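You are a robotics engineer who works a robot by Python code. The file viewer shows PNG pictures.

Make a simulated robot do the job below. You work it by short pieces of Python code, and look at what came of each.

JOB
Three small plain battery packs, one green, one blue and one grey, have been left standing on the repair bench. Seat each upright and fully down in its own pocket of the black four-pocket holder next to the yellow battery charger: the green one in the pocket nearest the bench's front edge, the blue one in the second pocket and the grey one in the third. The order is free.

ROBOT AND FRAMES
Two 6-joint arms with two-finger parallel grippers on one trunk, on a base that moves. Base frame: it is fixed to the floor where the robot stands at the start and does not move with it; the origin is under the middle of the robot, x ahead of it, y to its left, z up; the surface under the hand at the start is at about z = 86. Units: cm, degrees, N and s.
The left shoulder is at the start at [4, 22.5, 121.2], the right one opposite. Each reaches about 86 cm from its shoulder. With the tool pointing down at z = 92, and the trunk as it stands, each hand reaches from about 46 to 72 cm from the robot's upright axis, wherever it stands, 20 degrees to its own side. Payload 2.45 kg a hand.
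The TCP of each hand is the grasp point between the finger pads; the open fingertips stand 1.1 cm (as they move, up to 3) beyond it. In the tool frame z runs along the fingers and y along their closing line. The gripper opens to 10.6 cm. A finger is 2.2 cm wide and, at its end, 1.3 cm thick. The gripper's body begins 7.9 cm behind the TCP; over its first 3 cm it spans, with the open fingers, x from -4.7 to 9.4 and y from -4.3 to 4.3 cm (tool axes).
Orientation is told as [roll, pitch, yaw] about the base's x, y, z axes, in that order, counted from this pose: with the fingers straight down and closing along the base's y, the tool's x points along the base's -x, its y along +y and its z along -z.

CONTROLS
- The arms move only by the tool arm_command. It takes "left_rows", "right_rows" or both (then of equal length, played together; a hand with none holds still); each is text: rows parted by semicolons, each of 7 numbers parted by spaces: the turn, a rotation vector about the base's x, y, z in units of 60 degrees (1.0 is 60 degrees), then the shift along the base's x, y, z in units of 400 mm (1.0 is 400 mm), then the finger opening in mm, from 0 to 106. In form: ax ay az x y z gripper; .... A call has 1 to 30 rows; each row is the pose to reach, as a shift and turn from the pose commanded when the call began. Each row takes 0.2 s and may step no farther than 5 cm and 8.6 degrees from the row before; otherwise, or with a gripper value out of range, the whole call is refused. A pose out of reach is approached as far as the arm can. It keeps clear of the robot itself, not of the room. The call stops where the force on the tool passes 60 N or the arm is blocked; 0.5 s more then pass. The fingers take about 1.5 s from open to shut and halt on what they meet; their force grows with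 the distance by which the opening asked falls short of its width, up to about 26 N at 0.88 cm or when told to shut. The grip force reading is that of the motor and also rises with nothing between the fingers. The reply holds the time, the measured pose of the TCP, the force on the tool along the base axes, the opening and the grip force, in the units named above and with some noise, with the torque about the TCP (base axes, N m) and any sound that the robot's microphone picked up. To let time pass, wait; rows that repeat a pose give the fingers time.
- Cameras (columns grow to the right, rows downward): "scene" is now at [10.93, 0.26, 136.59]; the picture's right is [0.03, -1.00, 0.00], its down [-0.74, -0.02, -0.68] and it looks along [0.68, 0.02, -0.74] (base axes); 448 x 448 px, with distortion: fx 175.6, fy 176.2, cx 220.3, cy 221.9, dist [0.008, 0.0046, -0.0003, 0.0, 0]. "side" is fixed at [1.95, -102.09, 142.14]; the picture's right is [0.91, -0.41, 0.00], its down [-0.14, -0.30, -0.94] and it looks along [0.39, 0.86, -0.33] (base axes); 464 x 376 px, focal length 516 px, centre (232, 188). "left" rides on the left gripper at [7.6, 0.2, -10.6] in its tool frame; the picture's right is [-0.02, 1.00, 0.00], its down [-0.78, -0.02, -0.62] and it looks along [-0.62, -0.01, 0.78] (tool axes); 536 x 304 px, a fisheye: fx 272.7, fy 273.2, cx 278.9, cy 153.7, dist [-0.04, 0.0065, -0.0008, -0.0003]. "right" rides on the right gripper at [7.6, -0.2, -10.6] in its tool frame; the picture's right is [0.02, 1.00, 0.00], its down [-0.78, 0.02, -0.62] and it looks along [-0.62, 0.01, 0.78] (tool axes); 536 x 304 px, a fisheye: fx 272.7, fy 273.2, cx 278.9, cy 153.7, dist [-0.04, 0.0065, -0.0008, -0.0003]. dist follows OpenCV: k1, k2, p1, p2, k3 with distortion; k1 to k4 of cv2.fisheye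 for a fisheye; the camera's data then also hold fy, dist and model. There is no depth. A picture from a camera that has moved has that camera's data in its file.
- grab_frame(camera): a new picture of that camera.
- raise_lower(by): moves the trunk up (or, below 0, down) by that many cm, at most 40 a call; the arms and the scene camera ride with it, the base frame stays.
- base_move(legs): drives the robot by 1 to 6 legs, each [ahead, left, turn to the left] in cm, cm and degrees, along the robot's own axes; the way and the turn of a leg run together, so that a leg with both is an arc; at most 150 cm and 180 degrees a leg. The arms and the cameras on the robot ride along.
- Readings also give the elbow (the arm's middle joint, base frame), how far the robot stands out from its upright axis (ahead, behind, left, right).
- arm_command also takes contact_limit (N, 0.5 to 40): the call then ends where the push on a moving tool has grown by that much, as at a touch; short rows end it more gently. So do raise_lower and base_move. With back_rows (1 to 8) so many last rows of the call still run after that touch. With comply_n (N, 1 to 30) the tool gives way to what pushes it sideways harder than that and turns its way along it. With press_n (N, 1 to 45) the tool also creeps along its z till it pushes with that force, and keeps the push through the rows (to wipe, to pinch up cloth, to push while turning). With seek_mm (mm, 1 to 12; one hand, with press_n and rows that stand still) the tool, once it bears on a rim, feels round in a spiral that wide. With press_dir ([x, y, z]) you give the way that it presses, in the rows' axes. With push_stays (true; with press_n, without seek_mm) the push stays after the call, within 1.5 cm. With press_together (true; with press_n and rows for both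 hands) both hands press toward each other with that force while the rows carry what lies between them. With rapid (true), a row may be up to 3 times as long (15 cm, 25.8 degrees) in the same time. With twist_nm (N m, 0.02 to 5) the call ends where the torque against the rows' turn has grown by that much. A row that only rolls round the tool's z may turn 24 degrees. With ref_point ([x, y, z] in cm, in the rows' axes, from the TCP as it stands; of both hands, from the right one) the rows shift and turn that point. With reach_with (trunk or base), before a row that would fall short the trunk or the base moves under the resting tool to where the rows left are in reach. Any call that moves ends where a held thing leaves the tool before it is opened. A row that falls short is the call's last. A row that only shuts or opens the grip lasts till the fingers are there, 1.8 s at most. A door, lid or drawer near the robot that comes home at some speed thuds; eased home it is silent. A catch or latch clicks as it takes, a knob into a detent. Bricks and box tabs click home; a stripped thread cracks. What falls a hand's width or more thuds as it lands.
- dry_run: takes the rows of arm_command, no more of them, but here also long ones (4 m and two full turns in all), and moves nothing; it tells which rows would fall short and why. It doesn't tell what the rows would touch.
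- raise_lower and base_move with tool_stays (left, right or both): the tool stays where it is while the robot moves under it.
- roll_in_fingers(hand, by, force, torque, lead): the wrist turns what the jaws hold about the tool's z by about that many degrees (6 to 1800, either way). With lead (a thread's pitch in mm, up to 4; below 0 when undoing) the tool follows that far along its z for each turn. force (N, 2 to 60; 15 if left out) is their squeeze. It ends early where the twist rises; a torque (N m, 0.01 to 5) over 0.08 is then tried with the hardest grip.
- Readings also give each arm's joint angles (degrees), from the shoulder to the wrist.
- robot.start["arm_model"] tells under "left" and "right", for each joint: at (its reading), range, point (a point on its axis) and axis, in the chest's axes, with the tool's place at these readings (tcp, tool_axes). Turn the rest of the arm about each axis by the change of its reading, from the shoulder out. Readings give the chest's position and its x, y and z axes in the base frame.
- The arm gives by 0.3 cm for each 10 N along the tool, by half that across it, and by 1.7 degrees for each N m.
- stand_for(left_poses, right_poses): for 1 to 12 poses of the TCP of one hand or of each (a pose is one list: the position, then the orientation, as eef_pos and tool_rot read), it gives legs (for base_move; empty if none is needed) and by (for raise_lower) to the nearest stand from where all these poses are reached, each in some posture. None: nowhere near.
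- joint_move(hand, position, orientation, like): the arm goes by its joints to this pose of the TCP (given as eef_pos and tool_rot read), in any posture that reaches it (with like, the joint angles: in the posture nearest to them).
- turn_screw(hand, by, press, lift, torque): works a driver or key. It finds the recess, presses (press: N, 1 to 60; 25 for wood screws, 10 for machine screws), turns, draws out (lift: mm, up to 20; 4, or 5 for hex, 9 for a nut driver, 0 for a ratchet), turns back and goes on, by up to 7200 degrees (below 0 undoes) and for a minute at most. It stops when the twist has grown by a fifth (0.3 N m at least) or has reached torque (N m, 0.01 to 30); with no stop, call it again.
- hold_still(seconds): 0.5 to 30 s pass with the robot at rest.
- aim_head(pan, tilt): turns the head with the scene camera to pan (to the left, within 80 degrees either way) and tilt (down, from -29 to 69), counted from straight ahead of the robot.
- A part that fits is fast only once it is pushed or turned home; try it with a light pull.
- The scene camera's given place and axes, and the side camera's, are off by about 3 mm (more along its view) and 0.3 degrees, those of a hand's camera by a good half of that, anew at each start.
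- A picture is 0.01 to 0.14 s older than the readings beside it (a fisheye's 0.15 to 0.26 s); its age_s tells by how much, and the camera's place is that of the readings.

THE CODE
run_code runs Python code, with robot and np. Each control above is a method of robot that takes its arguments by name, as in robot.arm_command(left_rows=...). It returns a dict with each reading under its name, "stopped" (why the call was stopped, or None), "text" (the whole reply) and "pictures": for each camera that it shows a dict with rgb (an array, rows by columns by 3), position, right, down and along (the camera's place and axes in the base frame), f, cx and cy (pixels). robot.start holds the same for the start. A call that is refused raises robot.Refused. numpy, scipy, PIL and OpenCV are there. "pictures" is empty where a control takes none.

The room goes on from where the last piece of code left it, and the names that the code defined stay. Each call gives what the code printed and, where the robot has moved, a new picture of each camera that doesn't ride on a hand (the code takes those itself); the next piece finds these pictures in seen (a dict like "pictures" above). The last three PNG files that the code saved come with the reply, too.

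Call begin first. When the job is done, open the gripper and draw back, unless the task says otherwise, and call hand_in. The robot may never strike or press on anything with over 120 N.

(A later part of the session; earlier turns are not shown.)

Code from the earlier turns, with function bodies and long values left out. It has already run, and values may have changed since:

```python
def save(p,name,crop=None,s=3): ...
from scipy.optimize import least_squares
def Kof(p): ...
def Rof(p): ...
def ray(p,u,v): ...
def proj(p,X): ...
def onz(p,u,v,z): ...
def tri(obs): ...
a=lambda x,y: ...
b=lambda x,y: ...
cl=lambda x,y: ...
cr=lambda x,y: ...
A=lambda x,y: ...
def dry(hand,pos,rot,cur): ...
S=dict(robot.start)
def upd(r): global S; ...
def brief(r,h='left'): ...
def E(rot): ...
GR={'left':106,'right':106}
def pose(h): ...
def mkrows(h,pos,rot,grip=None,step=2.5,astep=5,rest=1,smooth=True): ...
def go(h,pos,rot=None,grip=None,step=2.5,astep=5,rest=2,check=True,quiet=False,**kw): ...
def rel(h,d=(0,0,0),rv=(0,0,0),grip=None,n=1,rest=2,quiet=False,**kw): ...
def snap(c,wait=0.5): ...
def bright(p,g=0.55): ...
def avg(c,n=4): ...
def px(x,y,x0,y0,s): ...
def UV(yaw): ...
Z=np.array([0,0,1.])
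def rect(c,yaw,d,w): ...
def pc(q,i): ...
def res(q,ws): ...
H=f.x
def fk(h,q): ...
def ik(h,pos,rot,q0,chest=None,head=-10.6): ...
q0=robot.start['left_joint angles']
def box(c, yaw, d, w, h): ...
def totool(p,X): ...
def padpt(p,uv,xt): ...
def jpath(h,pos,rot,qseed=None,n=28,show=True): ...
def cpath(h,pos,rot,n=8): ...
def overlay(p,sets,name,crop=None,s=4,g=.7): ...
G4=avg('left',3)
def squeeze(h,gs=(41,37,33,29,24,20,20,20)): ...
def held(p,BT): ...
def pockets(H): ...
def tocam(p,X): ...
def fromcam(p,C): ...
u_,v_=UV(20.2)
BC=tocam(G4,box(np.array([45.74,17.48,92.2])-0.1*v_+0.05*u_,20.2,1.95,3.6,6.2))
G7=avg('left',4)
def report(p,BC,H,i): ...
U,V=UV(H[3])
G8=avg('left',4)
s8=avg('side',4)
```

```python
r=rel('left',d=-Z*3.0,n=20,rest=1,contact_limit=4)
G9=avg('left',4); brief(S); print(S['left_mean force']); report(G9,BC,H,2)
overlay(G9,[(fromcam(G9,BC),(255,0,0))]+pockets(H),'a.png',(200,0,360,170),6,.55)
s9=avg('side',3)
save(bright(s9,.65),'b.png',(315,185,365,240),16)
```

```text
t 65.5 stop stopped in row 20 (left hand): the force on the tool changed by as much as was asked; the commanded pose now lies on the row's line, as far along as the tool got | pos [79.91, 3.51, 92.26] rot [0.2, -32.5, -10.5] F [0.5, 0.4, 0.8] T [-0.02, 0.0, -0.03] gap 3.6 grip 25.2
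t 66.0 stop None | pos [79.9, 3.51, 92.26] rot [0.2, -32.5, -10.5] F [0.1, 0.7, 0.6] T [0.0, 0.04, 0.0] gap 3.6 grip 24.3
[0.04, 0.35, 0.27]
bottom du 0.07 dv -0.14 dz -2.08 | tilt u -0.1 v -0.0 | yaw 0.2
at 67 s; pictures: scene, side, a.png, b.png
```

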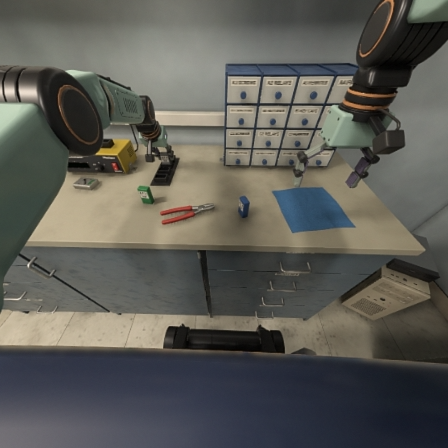

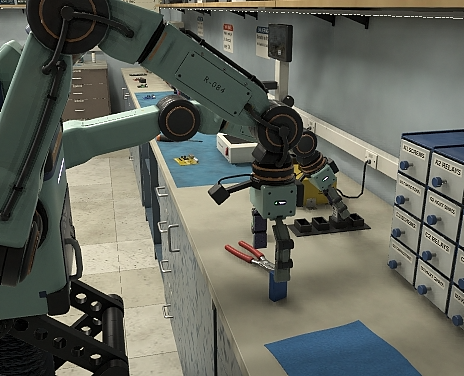

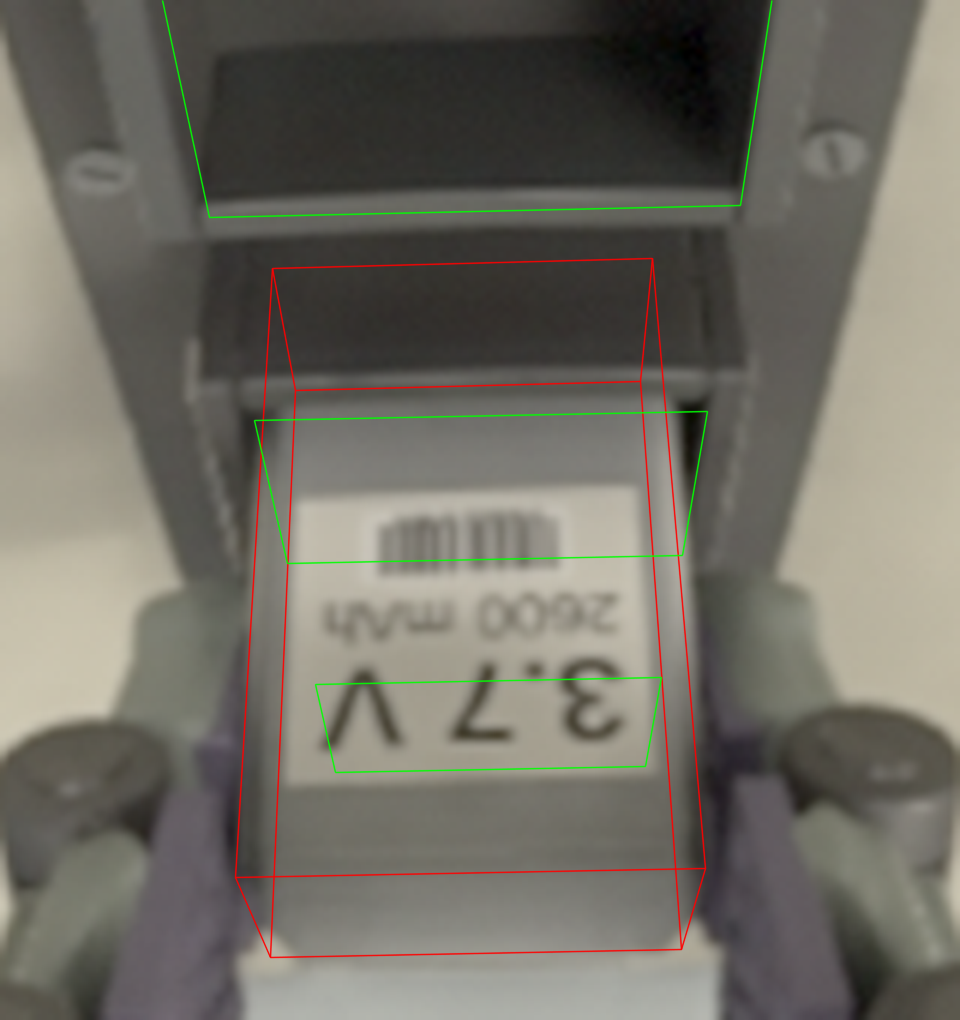

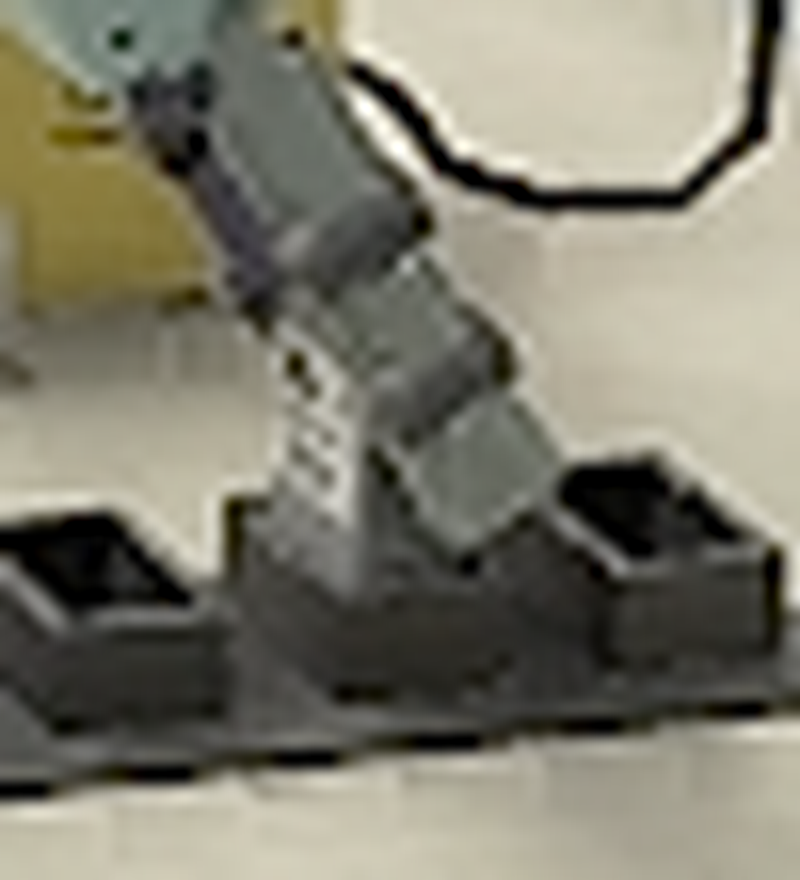

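```python
r=rel('left',d=-Z*0.5,n=6,rest=1,contact_limit=7)
def release(h,gs=(28,33,37,41,46,52,58,60,60)):
    GR[h]=gs[-1]
    r=upd(robot.arm_command(**{h+'_rows':'; '.join('0 0 0 0 0 0 %g'%g for g in gs)})); brief(r,h); return r
if S['left_eef_pos'][2]>92.0:
    if S['left_force'][2]>3: rel('left',d=Z*0.08)
    release('left')
    rel('left',d=Z*5.0-U*0.5,n=6,contact_limit=4)
    G10=avg('left',3)
    overlay(G10,[(fromcam(G9,BC),(255,0,0))],'a.png',(200,0,360,170),6,.55)
    save(bright(avg('side',3),.65),'b.png',(295,175,375,245),12)
```

```text
t 68.2 stop None | pos [79.88, 3.5, 92.26] rot [0.3, -32.9, -10.4] F [-0.3, 0.9, 7.1] T [-0.02, 0.09, 0.02] gap 3.6 grip 24.5
t 68.8 stop None | pos [79.89, 3.5, 92.26] rot [0.3, -32.9, -10.4] F [0.2, -0.2, 6.3] T [0.02, 0.09, 0.0] gap 3.6 grip 24.6
t 73.0 stop None | pos [79.92, 3.49, 92.23] rot [0.2, -32.8, -10.4] F [-0.3, 0.8, 0.4] T [0.0, 0.03, 0.0] gap 6.0 grip 0.0
t 75.5 stop None | pos [79.33, 3.61, 96.74] rot [0.2, -32.2, -10.4] F [0.4, -0.1, 0.3] T [-0.01, 0.02, 0.03] gap 6.07 grip 0.1
at 77 s; pictures: scene, side, a.png, b.png
```

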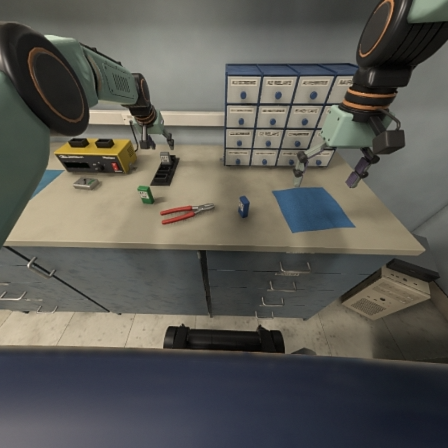

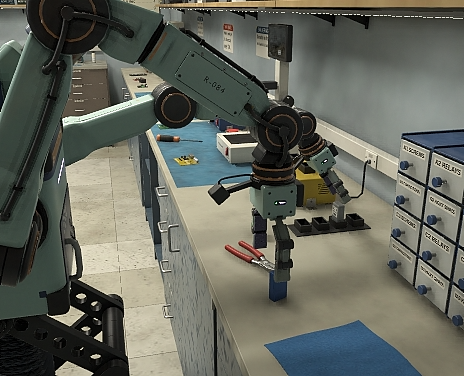

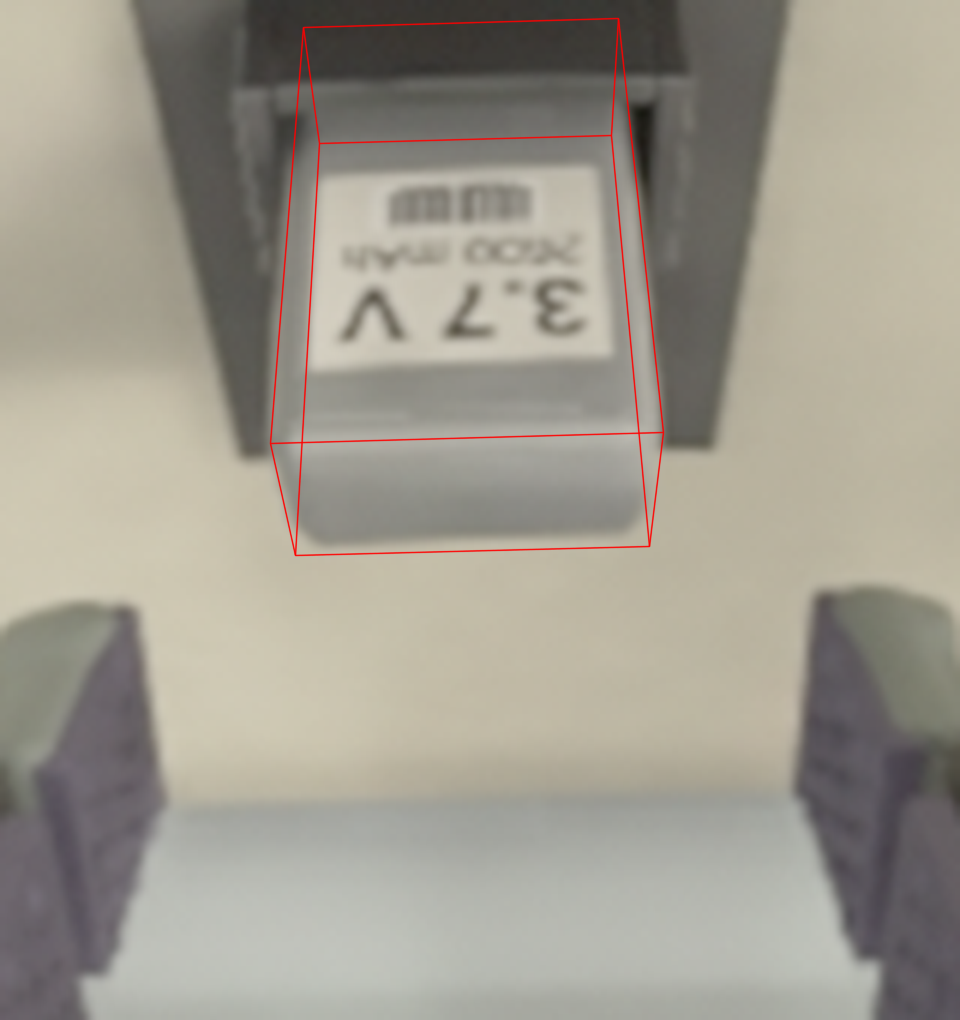

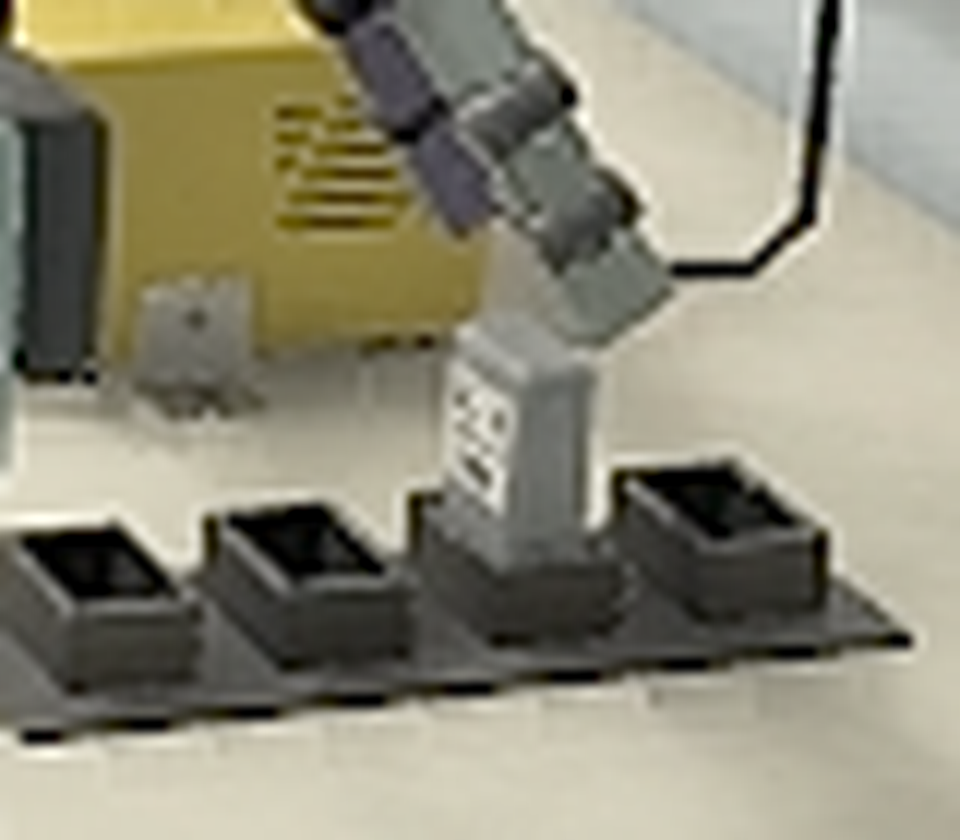

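```python
SEAT=dict(tcp=np.array([79.9,3.5,92.26]),B=fromcam(G9,BC))
go('left',[76,4.3,101],[0,-28,-10.2],step=1.5)
go('left',[62,10,104],[0,-15,-10.2])
go('right',[48.5,-22.5,101],[0,0,-25],grip=62)
B1=avg('right',3)
save(B1,'a.png',None,2)
print(robot.stand_for(left_poses=[[48.1,-21.6,91.8,0,-22,-68],[48.1,-21.6,100,0,-22,-68]])['text'])
```

```text
t 78.2 stop None | pos [76.01, 4.37, 101.04] rot [-0.3, -28.5, -10.2] F [0.6, -0.8, 0.4] T [-0.04, 0.01, 0.0] gap 6.0 grip 0.0
t 80.6 stop None | pos [62.15, 9.97, 104.02] rot [0.1, -14.5, -10.0] F [-0.2, -0.2, -0.7] T [-0.01, 0.01, 0.01] gap 6.0 grip 0.2
DRY: right hand would fall short: row 5, 6, 7, 8, 9, 10, 11 (row 5: the arm would meet the robot's body; short by 2.2 cm and 2.0 degrees; no clear posture reaches the last pose from here; it does with the base 0.0 cm ahead and 10.0 to the left; it does with the tool turned by [28.0, 10.0, 0.0] degrees about the base axes; with reach_with the robot looks for a place from which the rows are in reach)
Traceback (most recent call last):
  File "code30", line 5, in <module>
    go('right',[48.5,-22.5,101],[0,0,-25],grip=62)
    ~~^^^^^^^^^^^^^^^^^^^^^^^^^^^^^^^^^^^^^^^^^^^^
  File "code7", line 20, in go
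    print('DRY:',t); raise RuntimeError('not in reach')
                     ^^^^^^^^^^^^^^^^^^^^^^^^^^^^^^^^^^
RuntimeError: not in reach
at 81 s; pictures: scene, side
```

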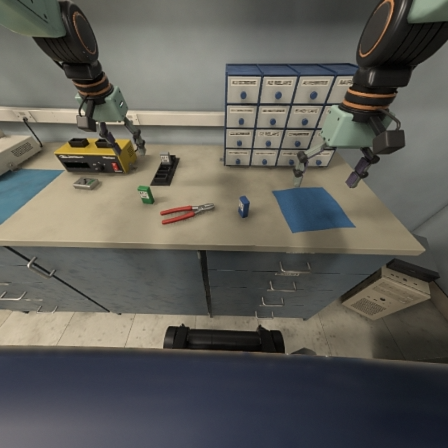

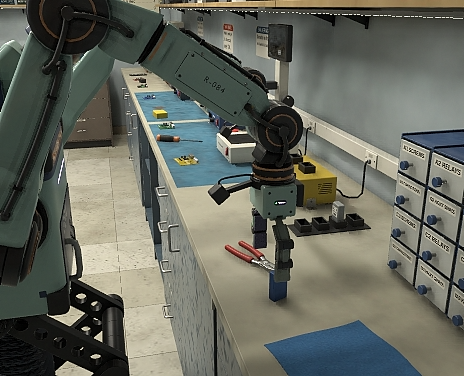

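```python
print(robot.stand_for(left_poses=[[48.1,-21.6,91.8,0,-25,-68],[48.1,-21.6,100,0,-25,-68]])['text'])
sc4=seen['scene']
for uv in [(341,304),(378,322),(437,283),(423,255),(310,316)]:
    for z in (0,40,86):
        X=onz(sc4,*uv,z); print(uv,z,round(X@U,1),round(X@V,1))
for bu,bv in [(-3,-24),(-3,-28),(-6,-28)]:
    ch=U*bu+V*bv+Z*111.3
    for z in (91.8,100): print(bu,bv,z,*ik('left',[48.1,-21.6,z],[0,-25,-68],q0,ch))
save(sc4,'a.png',(200,150,448,400),4)
```

```text
legs: [[0.0, -15.0, 0.0]]
by: 0.0
(341, 304) 0 53.1 -88.5
(341, 304) 40 39.7 -62.8
(341, 304) 86 24.3 -33.3
(378, 322) 0 43.0 -106.9
(378, 322) 40 32.8 -75.4
(378, 322) 86 21.0 -39.2
(437, 283) 0 70.6 -163.7
(437, 283) 40 51.6 -114.3
(437, 283) 86 29.9 -57.5
(423, 255) 0 94.3 -171.6
(423, 255) 40 67.9 -119.7
(423, 255) 86 37.5 -60.0
(310, 316) 0 44.9 -65.0
(310, 316) 40 34.1 -46.8
(310, 316) 86 21.6 -25.8
-3 -24 91.8 [139.98  -6.15   0.   101.23  49.75 -32.72 -94.14] 0.0
-3 -24 100 [149.32  -5.94   0.    99.29  39.73 -41.39 -82.12] 0.0
-3 -28 91.8 [139.99   1.68   0.   101.55  40.69 -31.4  -92.51] 0.0
-3 -28 100 [149.34   1.62   0.    99.61  31.31 -40.43 -80.85] 0.0
-6 -28 91.8 [136.2    1.5    0.    93.78  37.14 -34.59 -88.09] 0.0
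-6 -28 100 [144.92   1.46   0.    91.82  29.69 -43.4  -78.47] 0.0
at 81 s; pictures: scene, side, a.png
```

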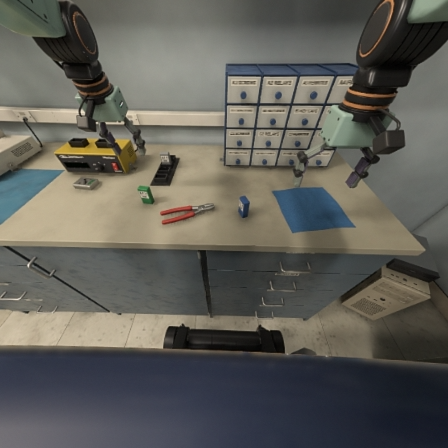

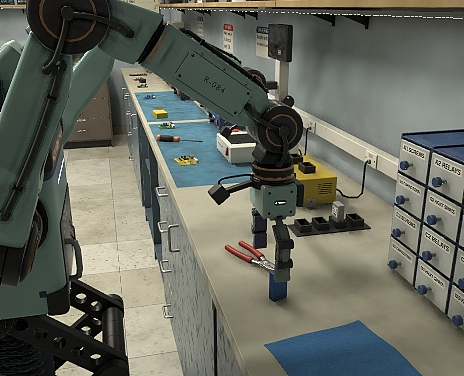

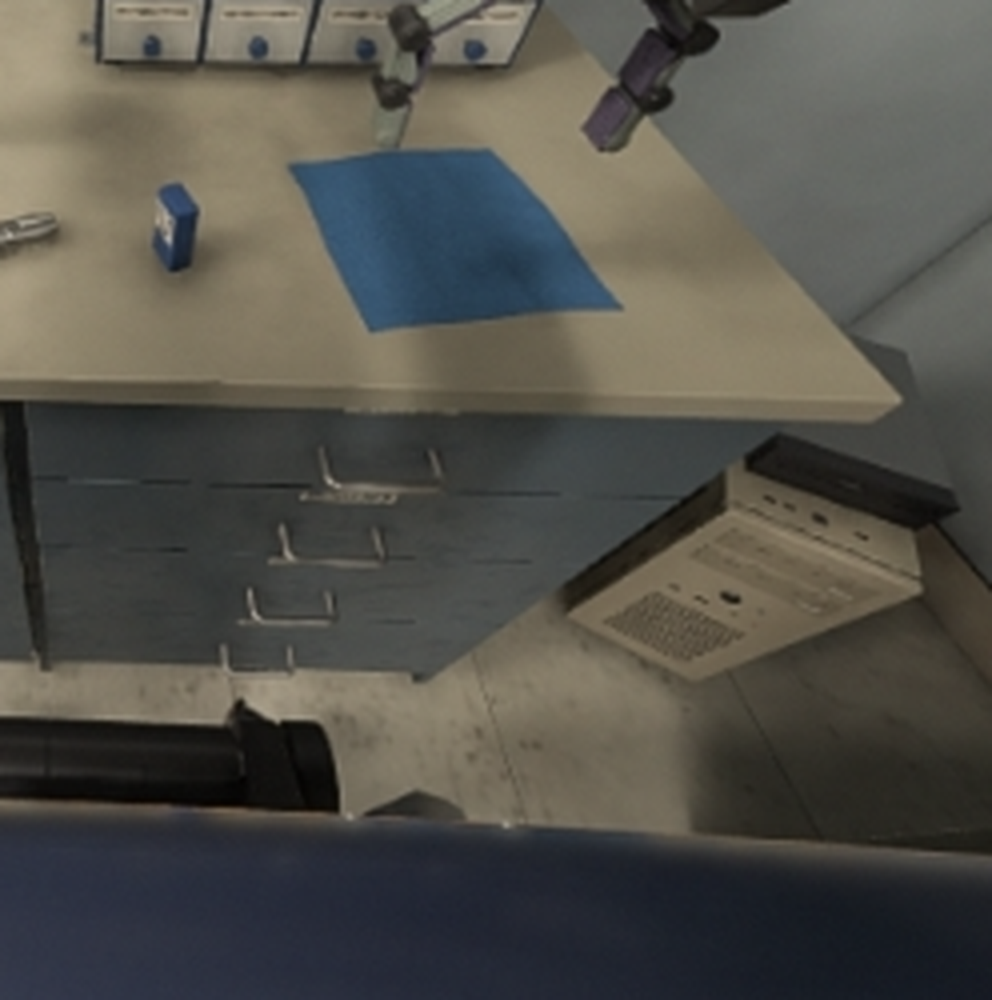

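```python
upd(robot.aim_head(pan=-75,tilt=40))
p=snap('scene',0); save(p,'a.png',None,2); scR=p
upd(robot.aim_head(pan=10,tilt=47))
```

```text
at 85 s; pictures: scene, side, a.png
```

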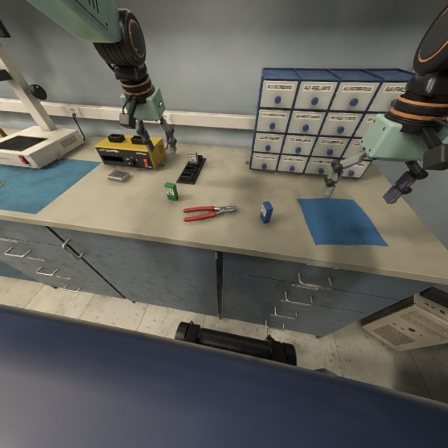

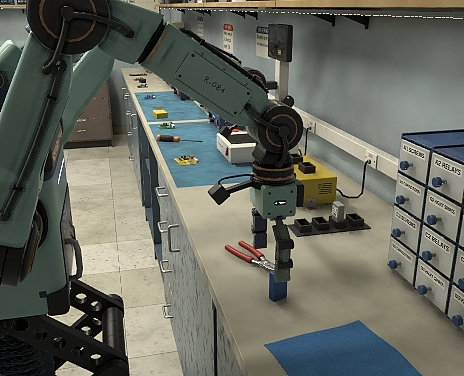

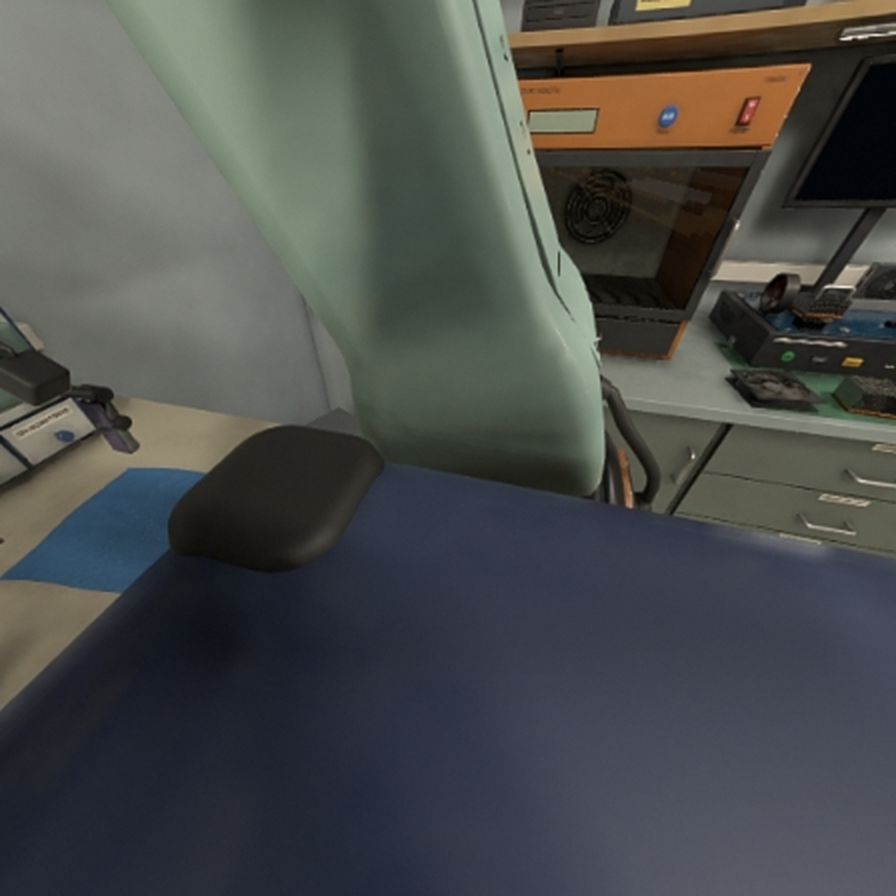

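```python
for uv in [(320,203),(380,210),(445,217)]:
    for z in (75,86,92):
        X=onz(scR,*uv,z); print(uv,z,round(X@U,1),round(X@V,1))
```

```text
(320, 203) 75 -26.8 -105.0
(320, 203) 86 -20.2 -86.4
(320, 203) 92 -16.6 -76.2
(380, 210) 75 -54.6 -105.7
(380, 210) 86 -42.3 -86.9
(380, 210) 92 -35.5 -76.7
(445, 217) 75 -80.9 -106.6
(445, 217) 86 -63.0 -87.7
(445, 217) 92 -53.3 -77.3
at 85 s; pictures: none, as the robot has not moved
```

```python
r=upd(robot.base_move(legs=[[-2.5,0,0],[0,-18,0]])); brief(r); 
c=np.array(r['chest position']); print(r['robot x, y, heading'],c@U,c@V)
go('left',[48.5,-22.5,102],[0,-5,-66],astep=4)
print(S['left_joint angles'])
B1=avg('left',3)
overlay(B1,[(box([48.1,-22.0,92.2],-68,1.95,3.6,6.2),(255,0,0))],'a.png',(220,0,340,100),8)
```

```text
t 89.4 stop None | pos [56.44, -7.36, 103.84] rot [0.2, -14.5, -10.2] F [0.2, 0.2, 0.9] T [0.0, 0.0, 0.01] gap 6.0 grip 0.1
[-6.92, -24.31, -10.9] -2.7339343452947653 -25.26213773605903
t 93.3 stop None | pos [48.3, -22.54, 102.24] rot [0.0, -5.1, -66.1] F [0.4, 0.2, 0.0] T [-0.01, -0.01, 0.0] gap 6.0 grip 0.2
[146.0, -13.2, 0.0, 83.8, 17.1, -59.2, -56.2]
at 94 s; pictures: scene, side, a.png
```

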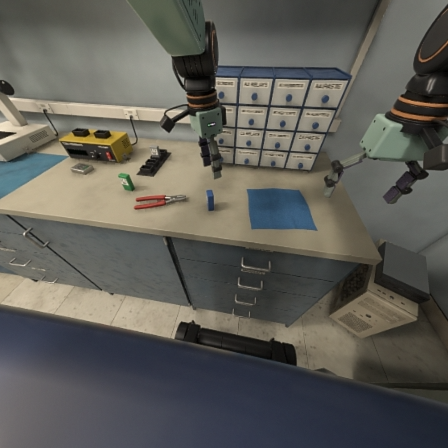

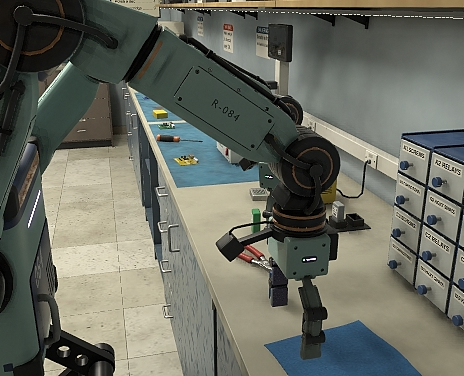

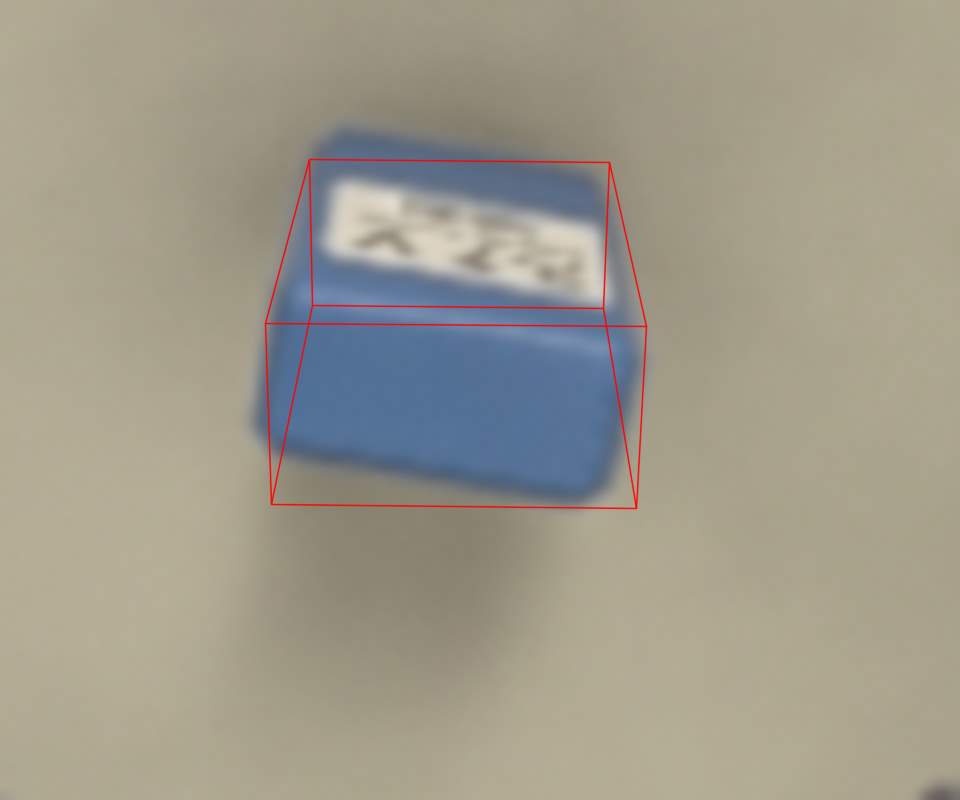

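```python
def fitpack(obs,x0,ztop=92.2):
    f=least_squares(lambda q:np.concatenate([proj(p,box([q[0],q[1],ztop],q[2],1.9,3.55,6.2)[i])[0]-uv for p,i,uv in obs]),x0); print(f.x,np.std(f.fun)); return f.x
BL=fitpack([(B1,i,px(*t,220,0,8)) for i,t in zip([0,1,2,3,4,5],[(275,275),(648,340),(605,510),(245,447),(315,120),(610,172)])],[48,-22,-75])
def padoff(lean): return np.sin(np.radians(-lean))*1.0
u_,v_=UV(BL[2]); T=np.array([BL[0],BL[1],96])-u_*padoff(-25)-v_*0.08
go('left',T,[0,-25,BL[2]],step=1.2,astep=2.5,contact_limit=4)
print(S['left_joint angles'])
B2=avg('left',3); brief(S)
overlay(B2,[(box([BL[0],BL[1],92.2],BL[2],1.95,3.6,6.2),(255,0,0))],'a.png',(180,0,380,200),5)
```

```text
[ 47.91 -21.82 -78.33] 0.22924468779398993
t 97.1 stop None | pos [47.82, -21.33, 95.93] rot [-0.1, -25.0, -78.3] F [0.1, 0.3, 0.1] T [-0.01, -0.01, 0.01] gap 6.0 grip 0.1
[143.4, -1.7, 0.0, 98.2, 38.4, -41.6, -95.0]
t 97.6 stop None | pos [47.82, -21.33, 95.95] rot [-0.1, -25.0, -78.3] F [-0.5, 0.5, 0.1] T [0.0, -0.01, 0.03] gap 6.0 grip 0.1
at 98 s; pictures: scene, side, a.png
```

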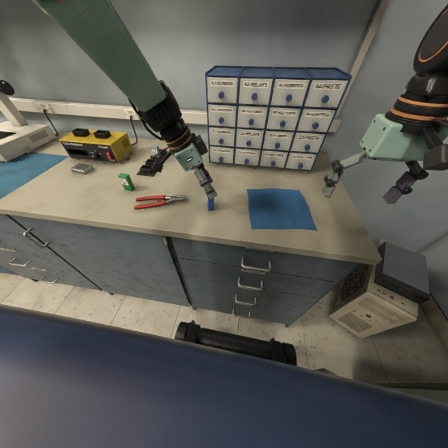

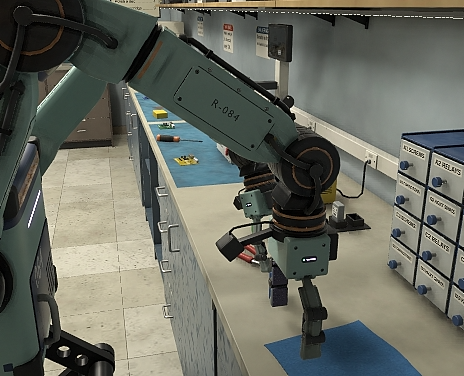

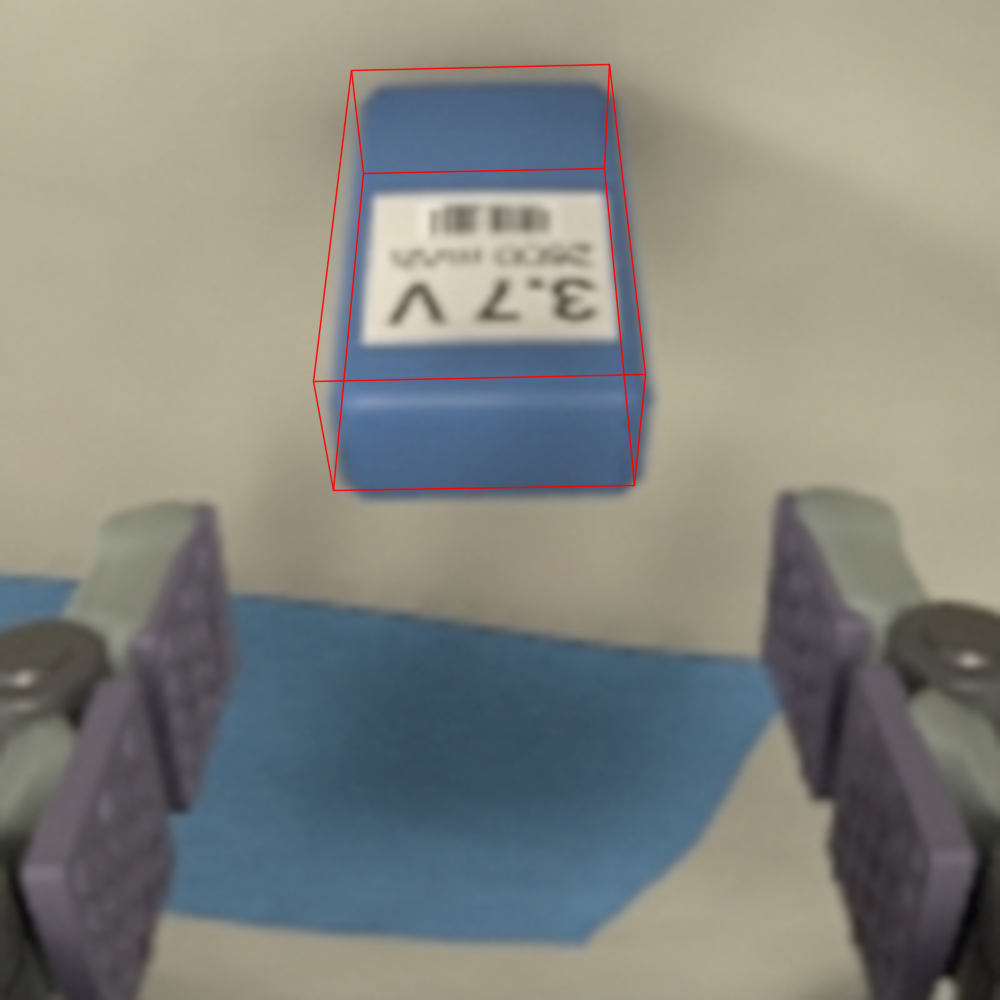

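```python
BL=np.array([*(np.array([BL[0],BL[1],0])+u_*0.22+v_*0.12)[:2],-79.1]); u_,v_=UV(BL[2])
T=np.array([BL[0],BL[1],91.8])-u_*padoff(-25)-v_*0.03
go('left',T,[0,-25,BL[2]],step=1.0,contact_limit=3)
rel('left',grip=46,rest=1)
B3=avg('left',4); brief(S)
overlay(B3,[(box([BL[0],BL[1],92.2],BL[2],1.95,3.6,6.2),(255,0,0))],'a.png',(180,0,380,200),5)
```

```text
t 100.0 stop None | pos [47.99, -21.74, 91.79] rot [-0.2, -25.0, -78.9] F [0.9, -0.2, -0.1] T [-0.01, 0.0, 0.01] gap 6.0 grip 0.0
t 100.8 stop None | pos [47.97, -21.75, 91.8] rot [-0.2, -25.0, -78.9] F [0.1, 0.2, -0.1] T [0.02, 0.0, 0.01] gap 4.65 grip 0.1
t 101.3 stop None | pos [47.98, -21.75, 91.8] rot [-0.2, -25.0, -78.9] F [-0.5, -0.2, 0.1] T [0.02, 0.03, -0.01] gap 4.65 grip 0.2
at 101 s; pictures: scene, side, a.png
```

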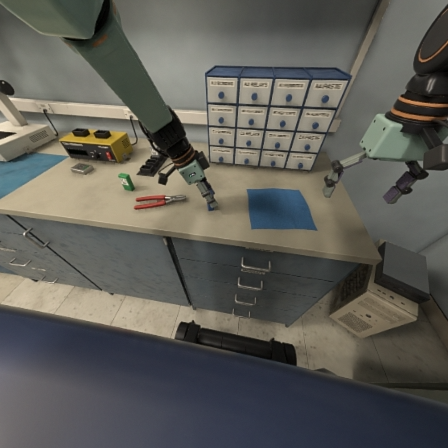

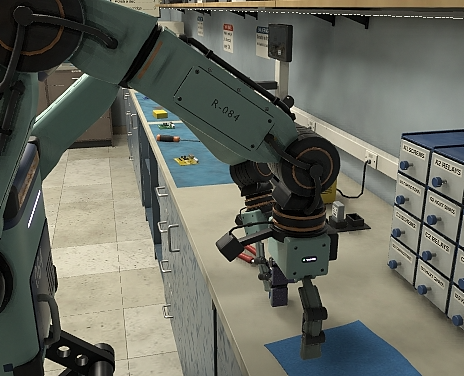

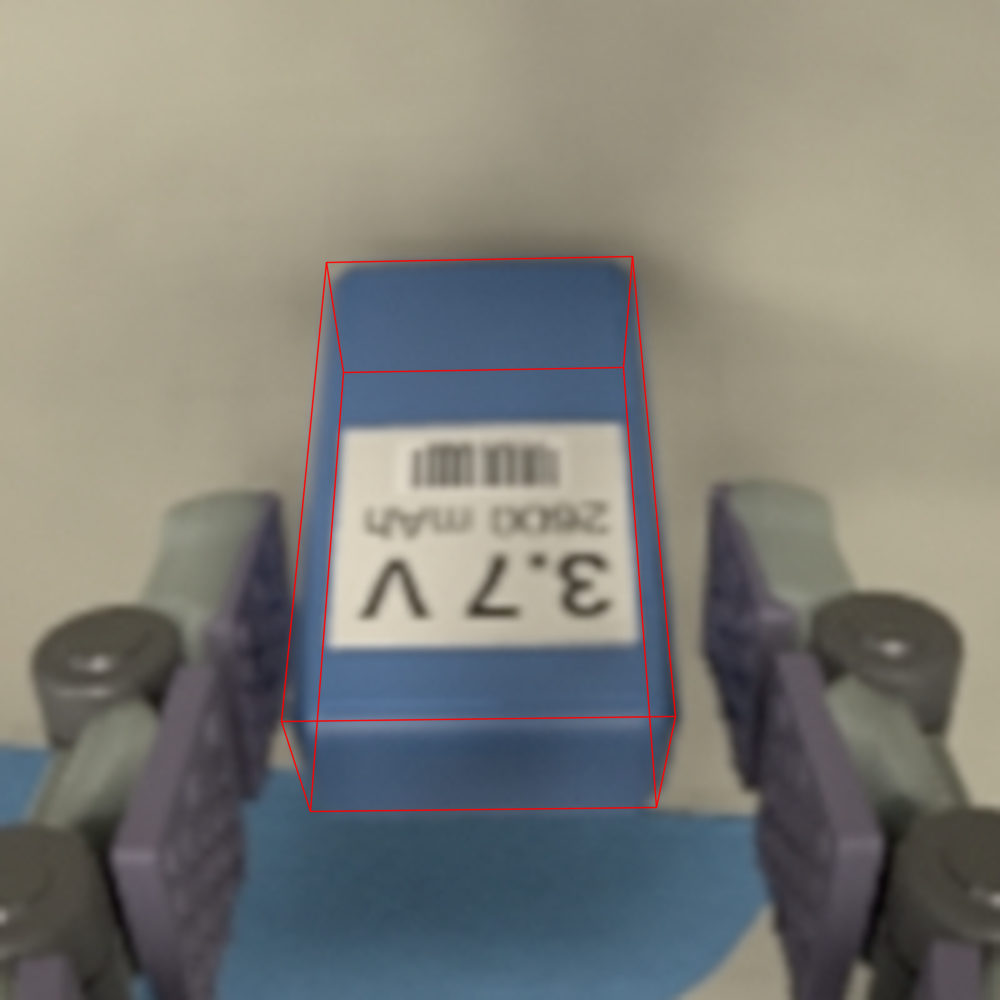

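```python
rel('left',d=-v_*0.12,rv=(0,0,-0.6))
B4=avg('left',4)
squeeze('left')
rel('left',d=(0,0,3),n=4)
B5=avg('left',3); brief(S)
BCb=tocam(B4,box(np.array([BL[0],BL[1],92.2])+v_*0.04,BL[2]-0.4,1.95,3.6,6.2))
overlay(B5,[(fromcam(B5,BCb),(255,0,0))],'a.png',(180,0,380,200),5)
print(B4['rot'],B4['tcp'])
```

```text
t 102.0 stop None | pos [47.84, -21.6, 91.66] rot [-0.2, -24.9, -79.4] F [-1.1, 0.1, 0.9] T [0.05, -0.03, 0.03] gap 4.65 grip 0.0
t 105.1 stop None | pos [47.84, -21.6, 91.67] rot [-0.3, -24.9, -79.4] F [-0.8, 0.5, -0.3] T [0.01, -0.01, 0.0] gap 3.59 grip 25.7
t 106.4 stop None | pos [47.77, -21.65, 94.77] rot [-0.3, -24.9, -79.4] F [0.3, 0.0, -0.9] T [-0.04, 0.0, -0.05] gap 3.59 grip 24.7
t 106.9 stop None | pos [47.78, -21.65, 94.77] rot [-0.2, -24.9, -79.4] F [0.4, 0.0, -0.2] T [-0.02, -0.02, -0.02] gap 3.59 grip 25.6
[ -0.2 -24.9 -79.4] [ 47.84 -21.6   91.67]
at 107 s; pictures: scene, side, a.png
```

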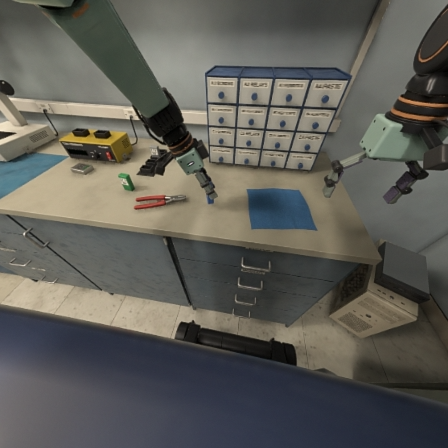

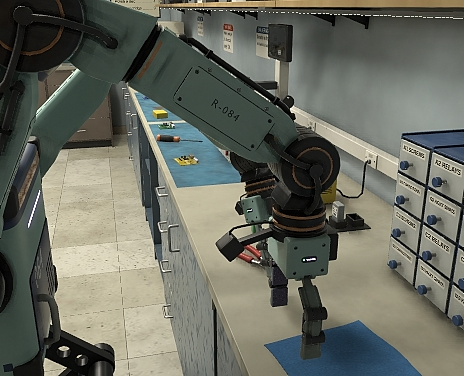

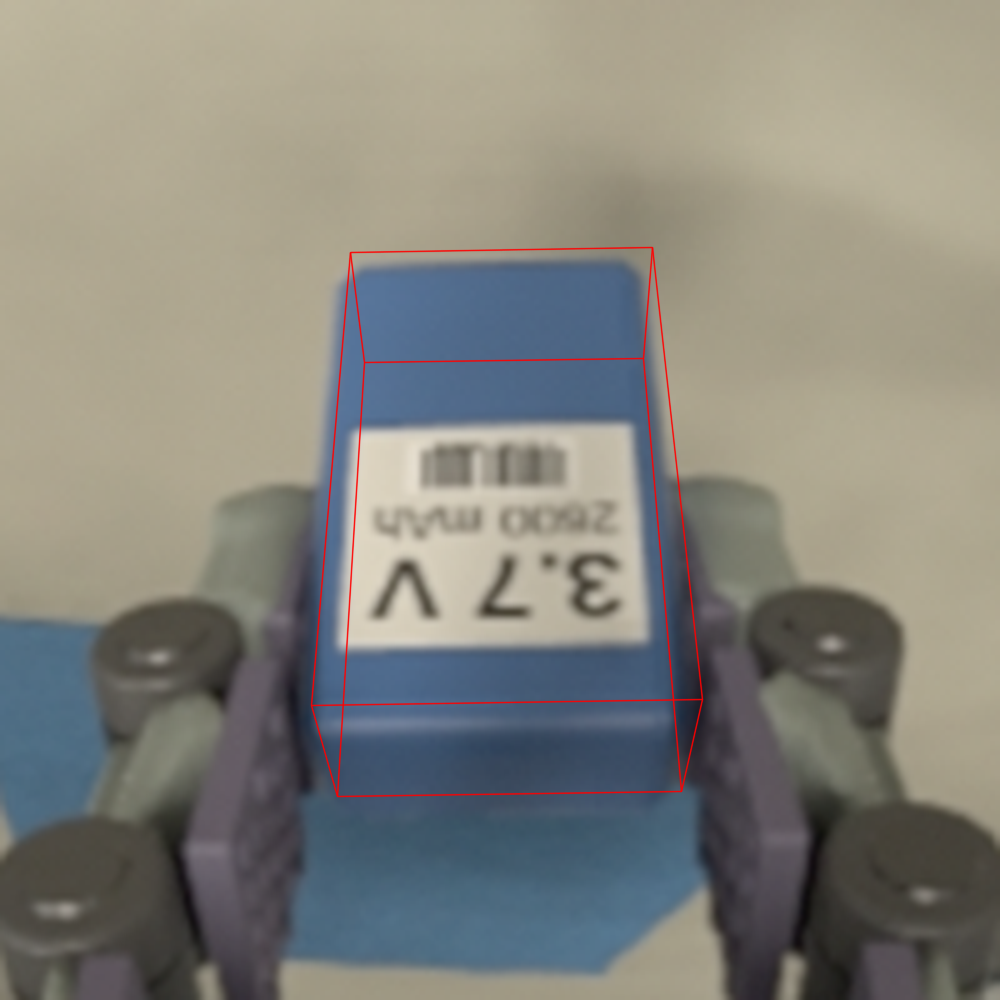

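```python
BCb=tocam(B3,box(np.array([BL[0],BL[1],92.2])+v_*0.14,BL[2]+0.5,1.95,3.6,6.2))
go('left',[48,-21,101],[0,-25,-79],step=1.5)
go('left',[56,-12,103],[0,-18,-10.2],step=1.5,astep=3.5)
r=upd(robot.base_move(legs=[[0,19,0],[2.2,0,0]])); brief(r)
c=np.array(r['chest position']); print(r['robot x, y, heading'],c@U,c@V)
B6=avg('left',3)
overlay(B6,[(fromcam(B6,BCb),(255,0,0))],'a.png',(180,0,380,200),5)
```

```text
t 108.8 stop None | pos [48.11, -21.19, 100.9] rot [0.2, -25.1, -79.6] F [0.4, -0.5, -0.4] T [0.01, 0.04, -0.01] gap 3.59 grip 25.5
t 113.7 stop None | pos [56.01, -11.82, 103.01] rot [0.0, -18.2, -9.8] F [0.3, -0.3, -0.8] T [0.01, 0.0, 0.02] gap 3.59 grip 25.0
t 118.1 stop None | pos [61.36, 6.15, 103.13] rot [0.0, -18.2, -9.7] F [-1.0, 0.0, -0.7] T [-0.02, 0.02, -0.01] gap 3.59 grip 25.4
[-1.58, -6.38, -10.9] -0.7527156733076298 -6.495623073667147
at 119 s; pictures: scene, side, a.png
```

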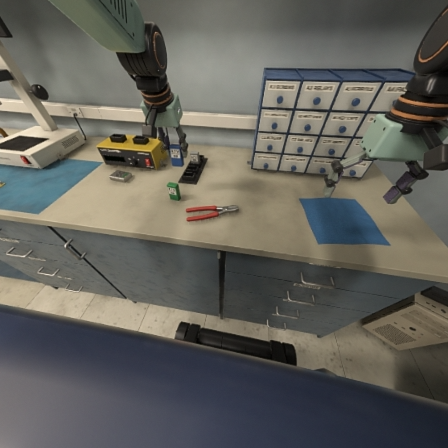

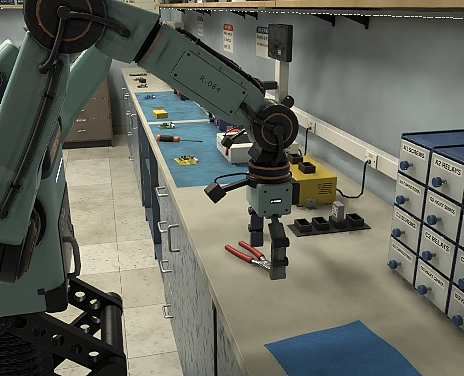

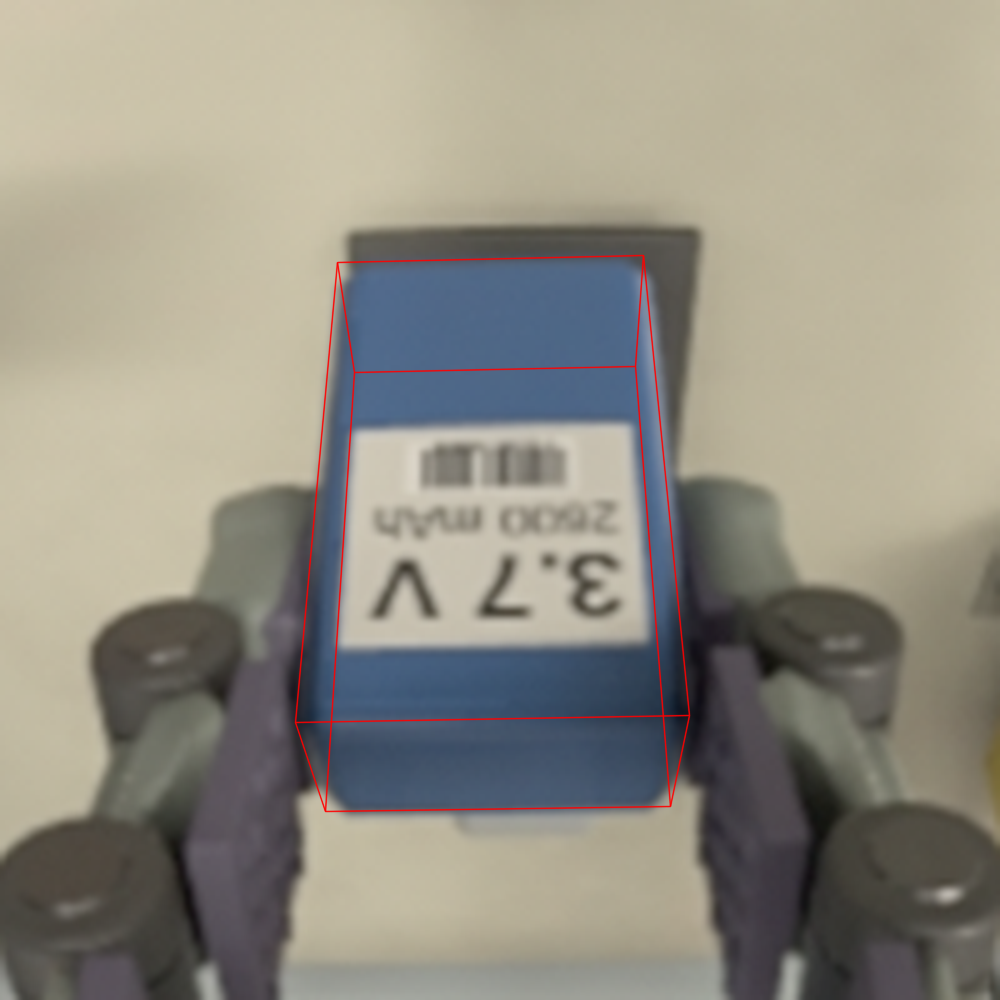

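```python
H2=H.copy(); H2[2]=88.52; H2[:2]+=(-V*0.07)[:2]
T=pc(H2,1)-U*0.40
go('left',[T[0]-0.5,T[1]+0.09,101],[0,-25,-10.2],step=1.3,astep=2.5)
go('left',[T[0],T[1],95.7],[0,-25,-10.2],step=1.0,contact_limit=3)
B7=avg('left',4); brief(S); report(B7,BCb,H2,1)
overlay(B7,[(fromcam(B7,BCb),(255,0,0))]+pockets(H2),'a.png',(200,0,360,170),6,.55)
s8=avg('side',3)
overlay(s8,[(fromcam(B7,BCb),(255,0,0))]+pockets(H2),'c.png',(295,185,355,240),16,.65)
```

```text
t 121.9 stop None | pos [74.54, 4.33, 100.89] rot [0.2, -24.8, -10.3] F [-0.8, 0.5, -0.1] T [0.01, -0.02, -0.01] gap 3.59 grip 25.6
t 124.7 stop None | pos [75.1, 4.43, 95.73] rot [-0.3, -25.4, -10.1] F [0.4, -0.2, -0.5] T [-0.02, 0.02, -0.03] gap 3.59 grip 25.4
t 125.2 stop None | pos [75.11, 4.45, 95.69] rot [-0.3, -25.4, -10.1] F [-0.2, 0.4, -1.0] T [0.01, 0.03, -0.02] gap 3.59 grip 25.3
bottom du 0.23 dv 0.13 dz 1.40 | tilt u -0.4 v -0.0 | yaw 0.4
at 126 s; pictures: scene, side, a.png, c.png
```

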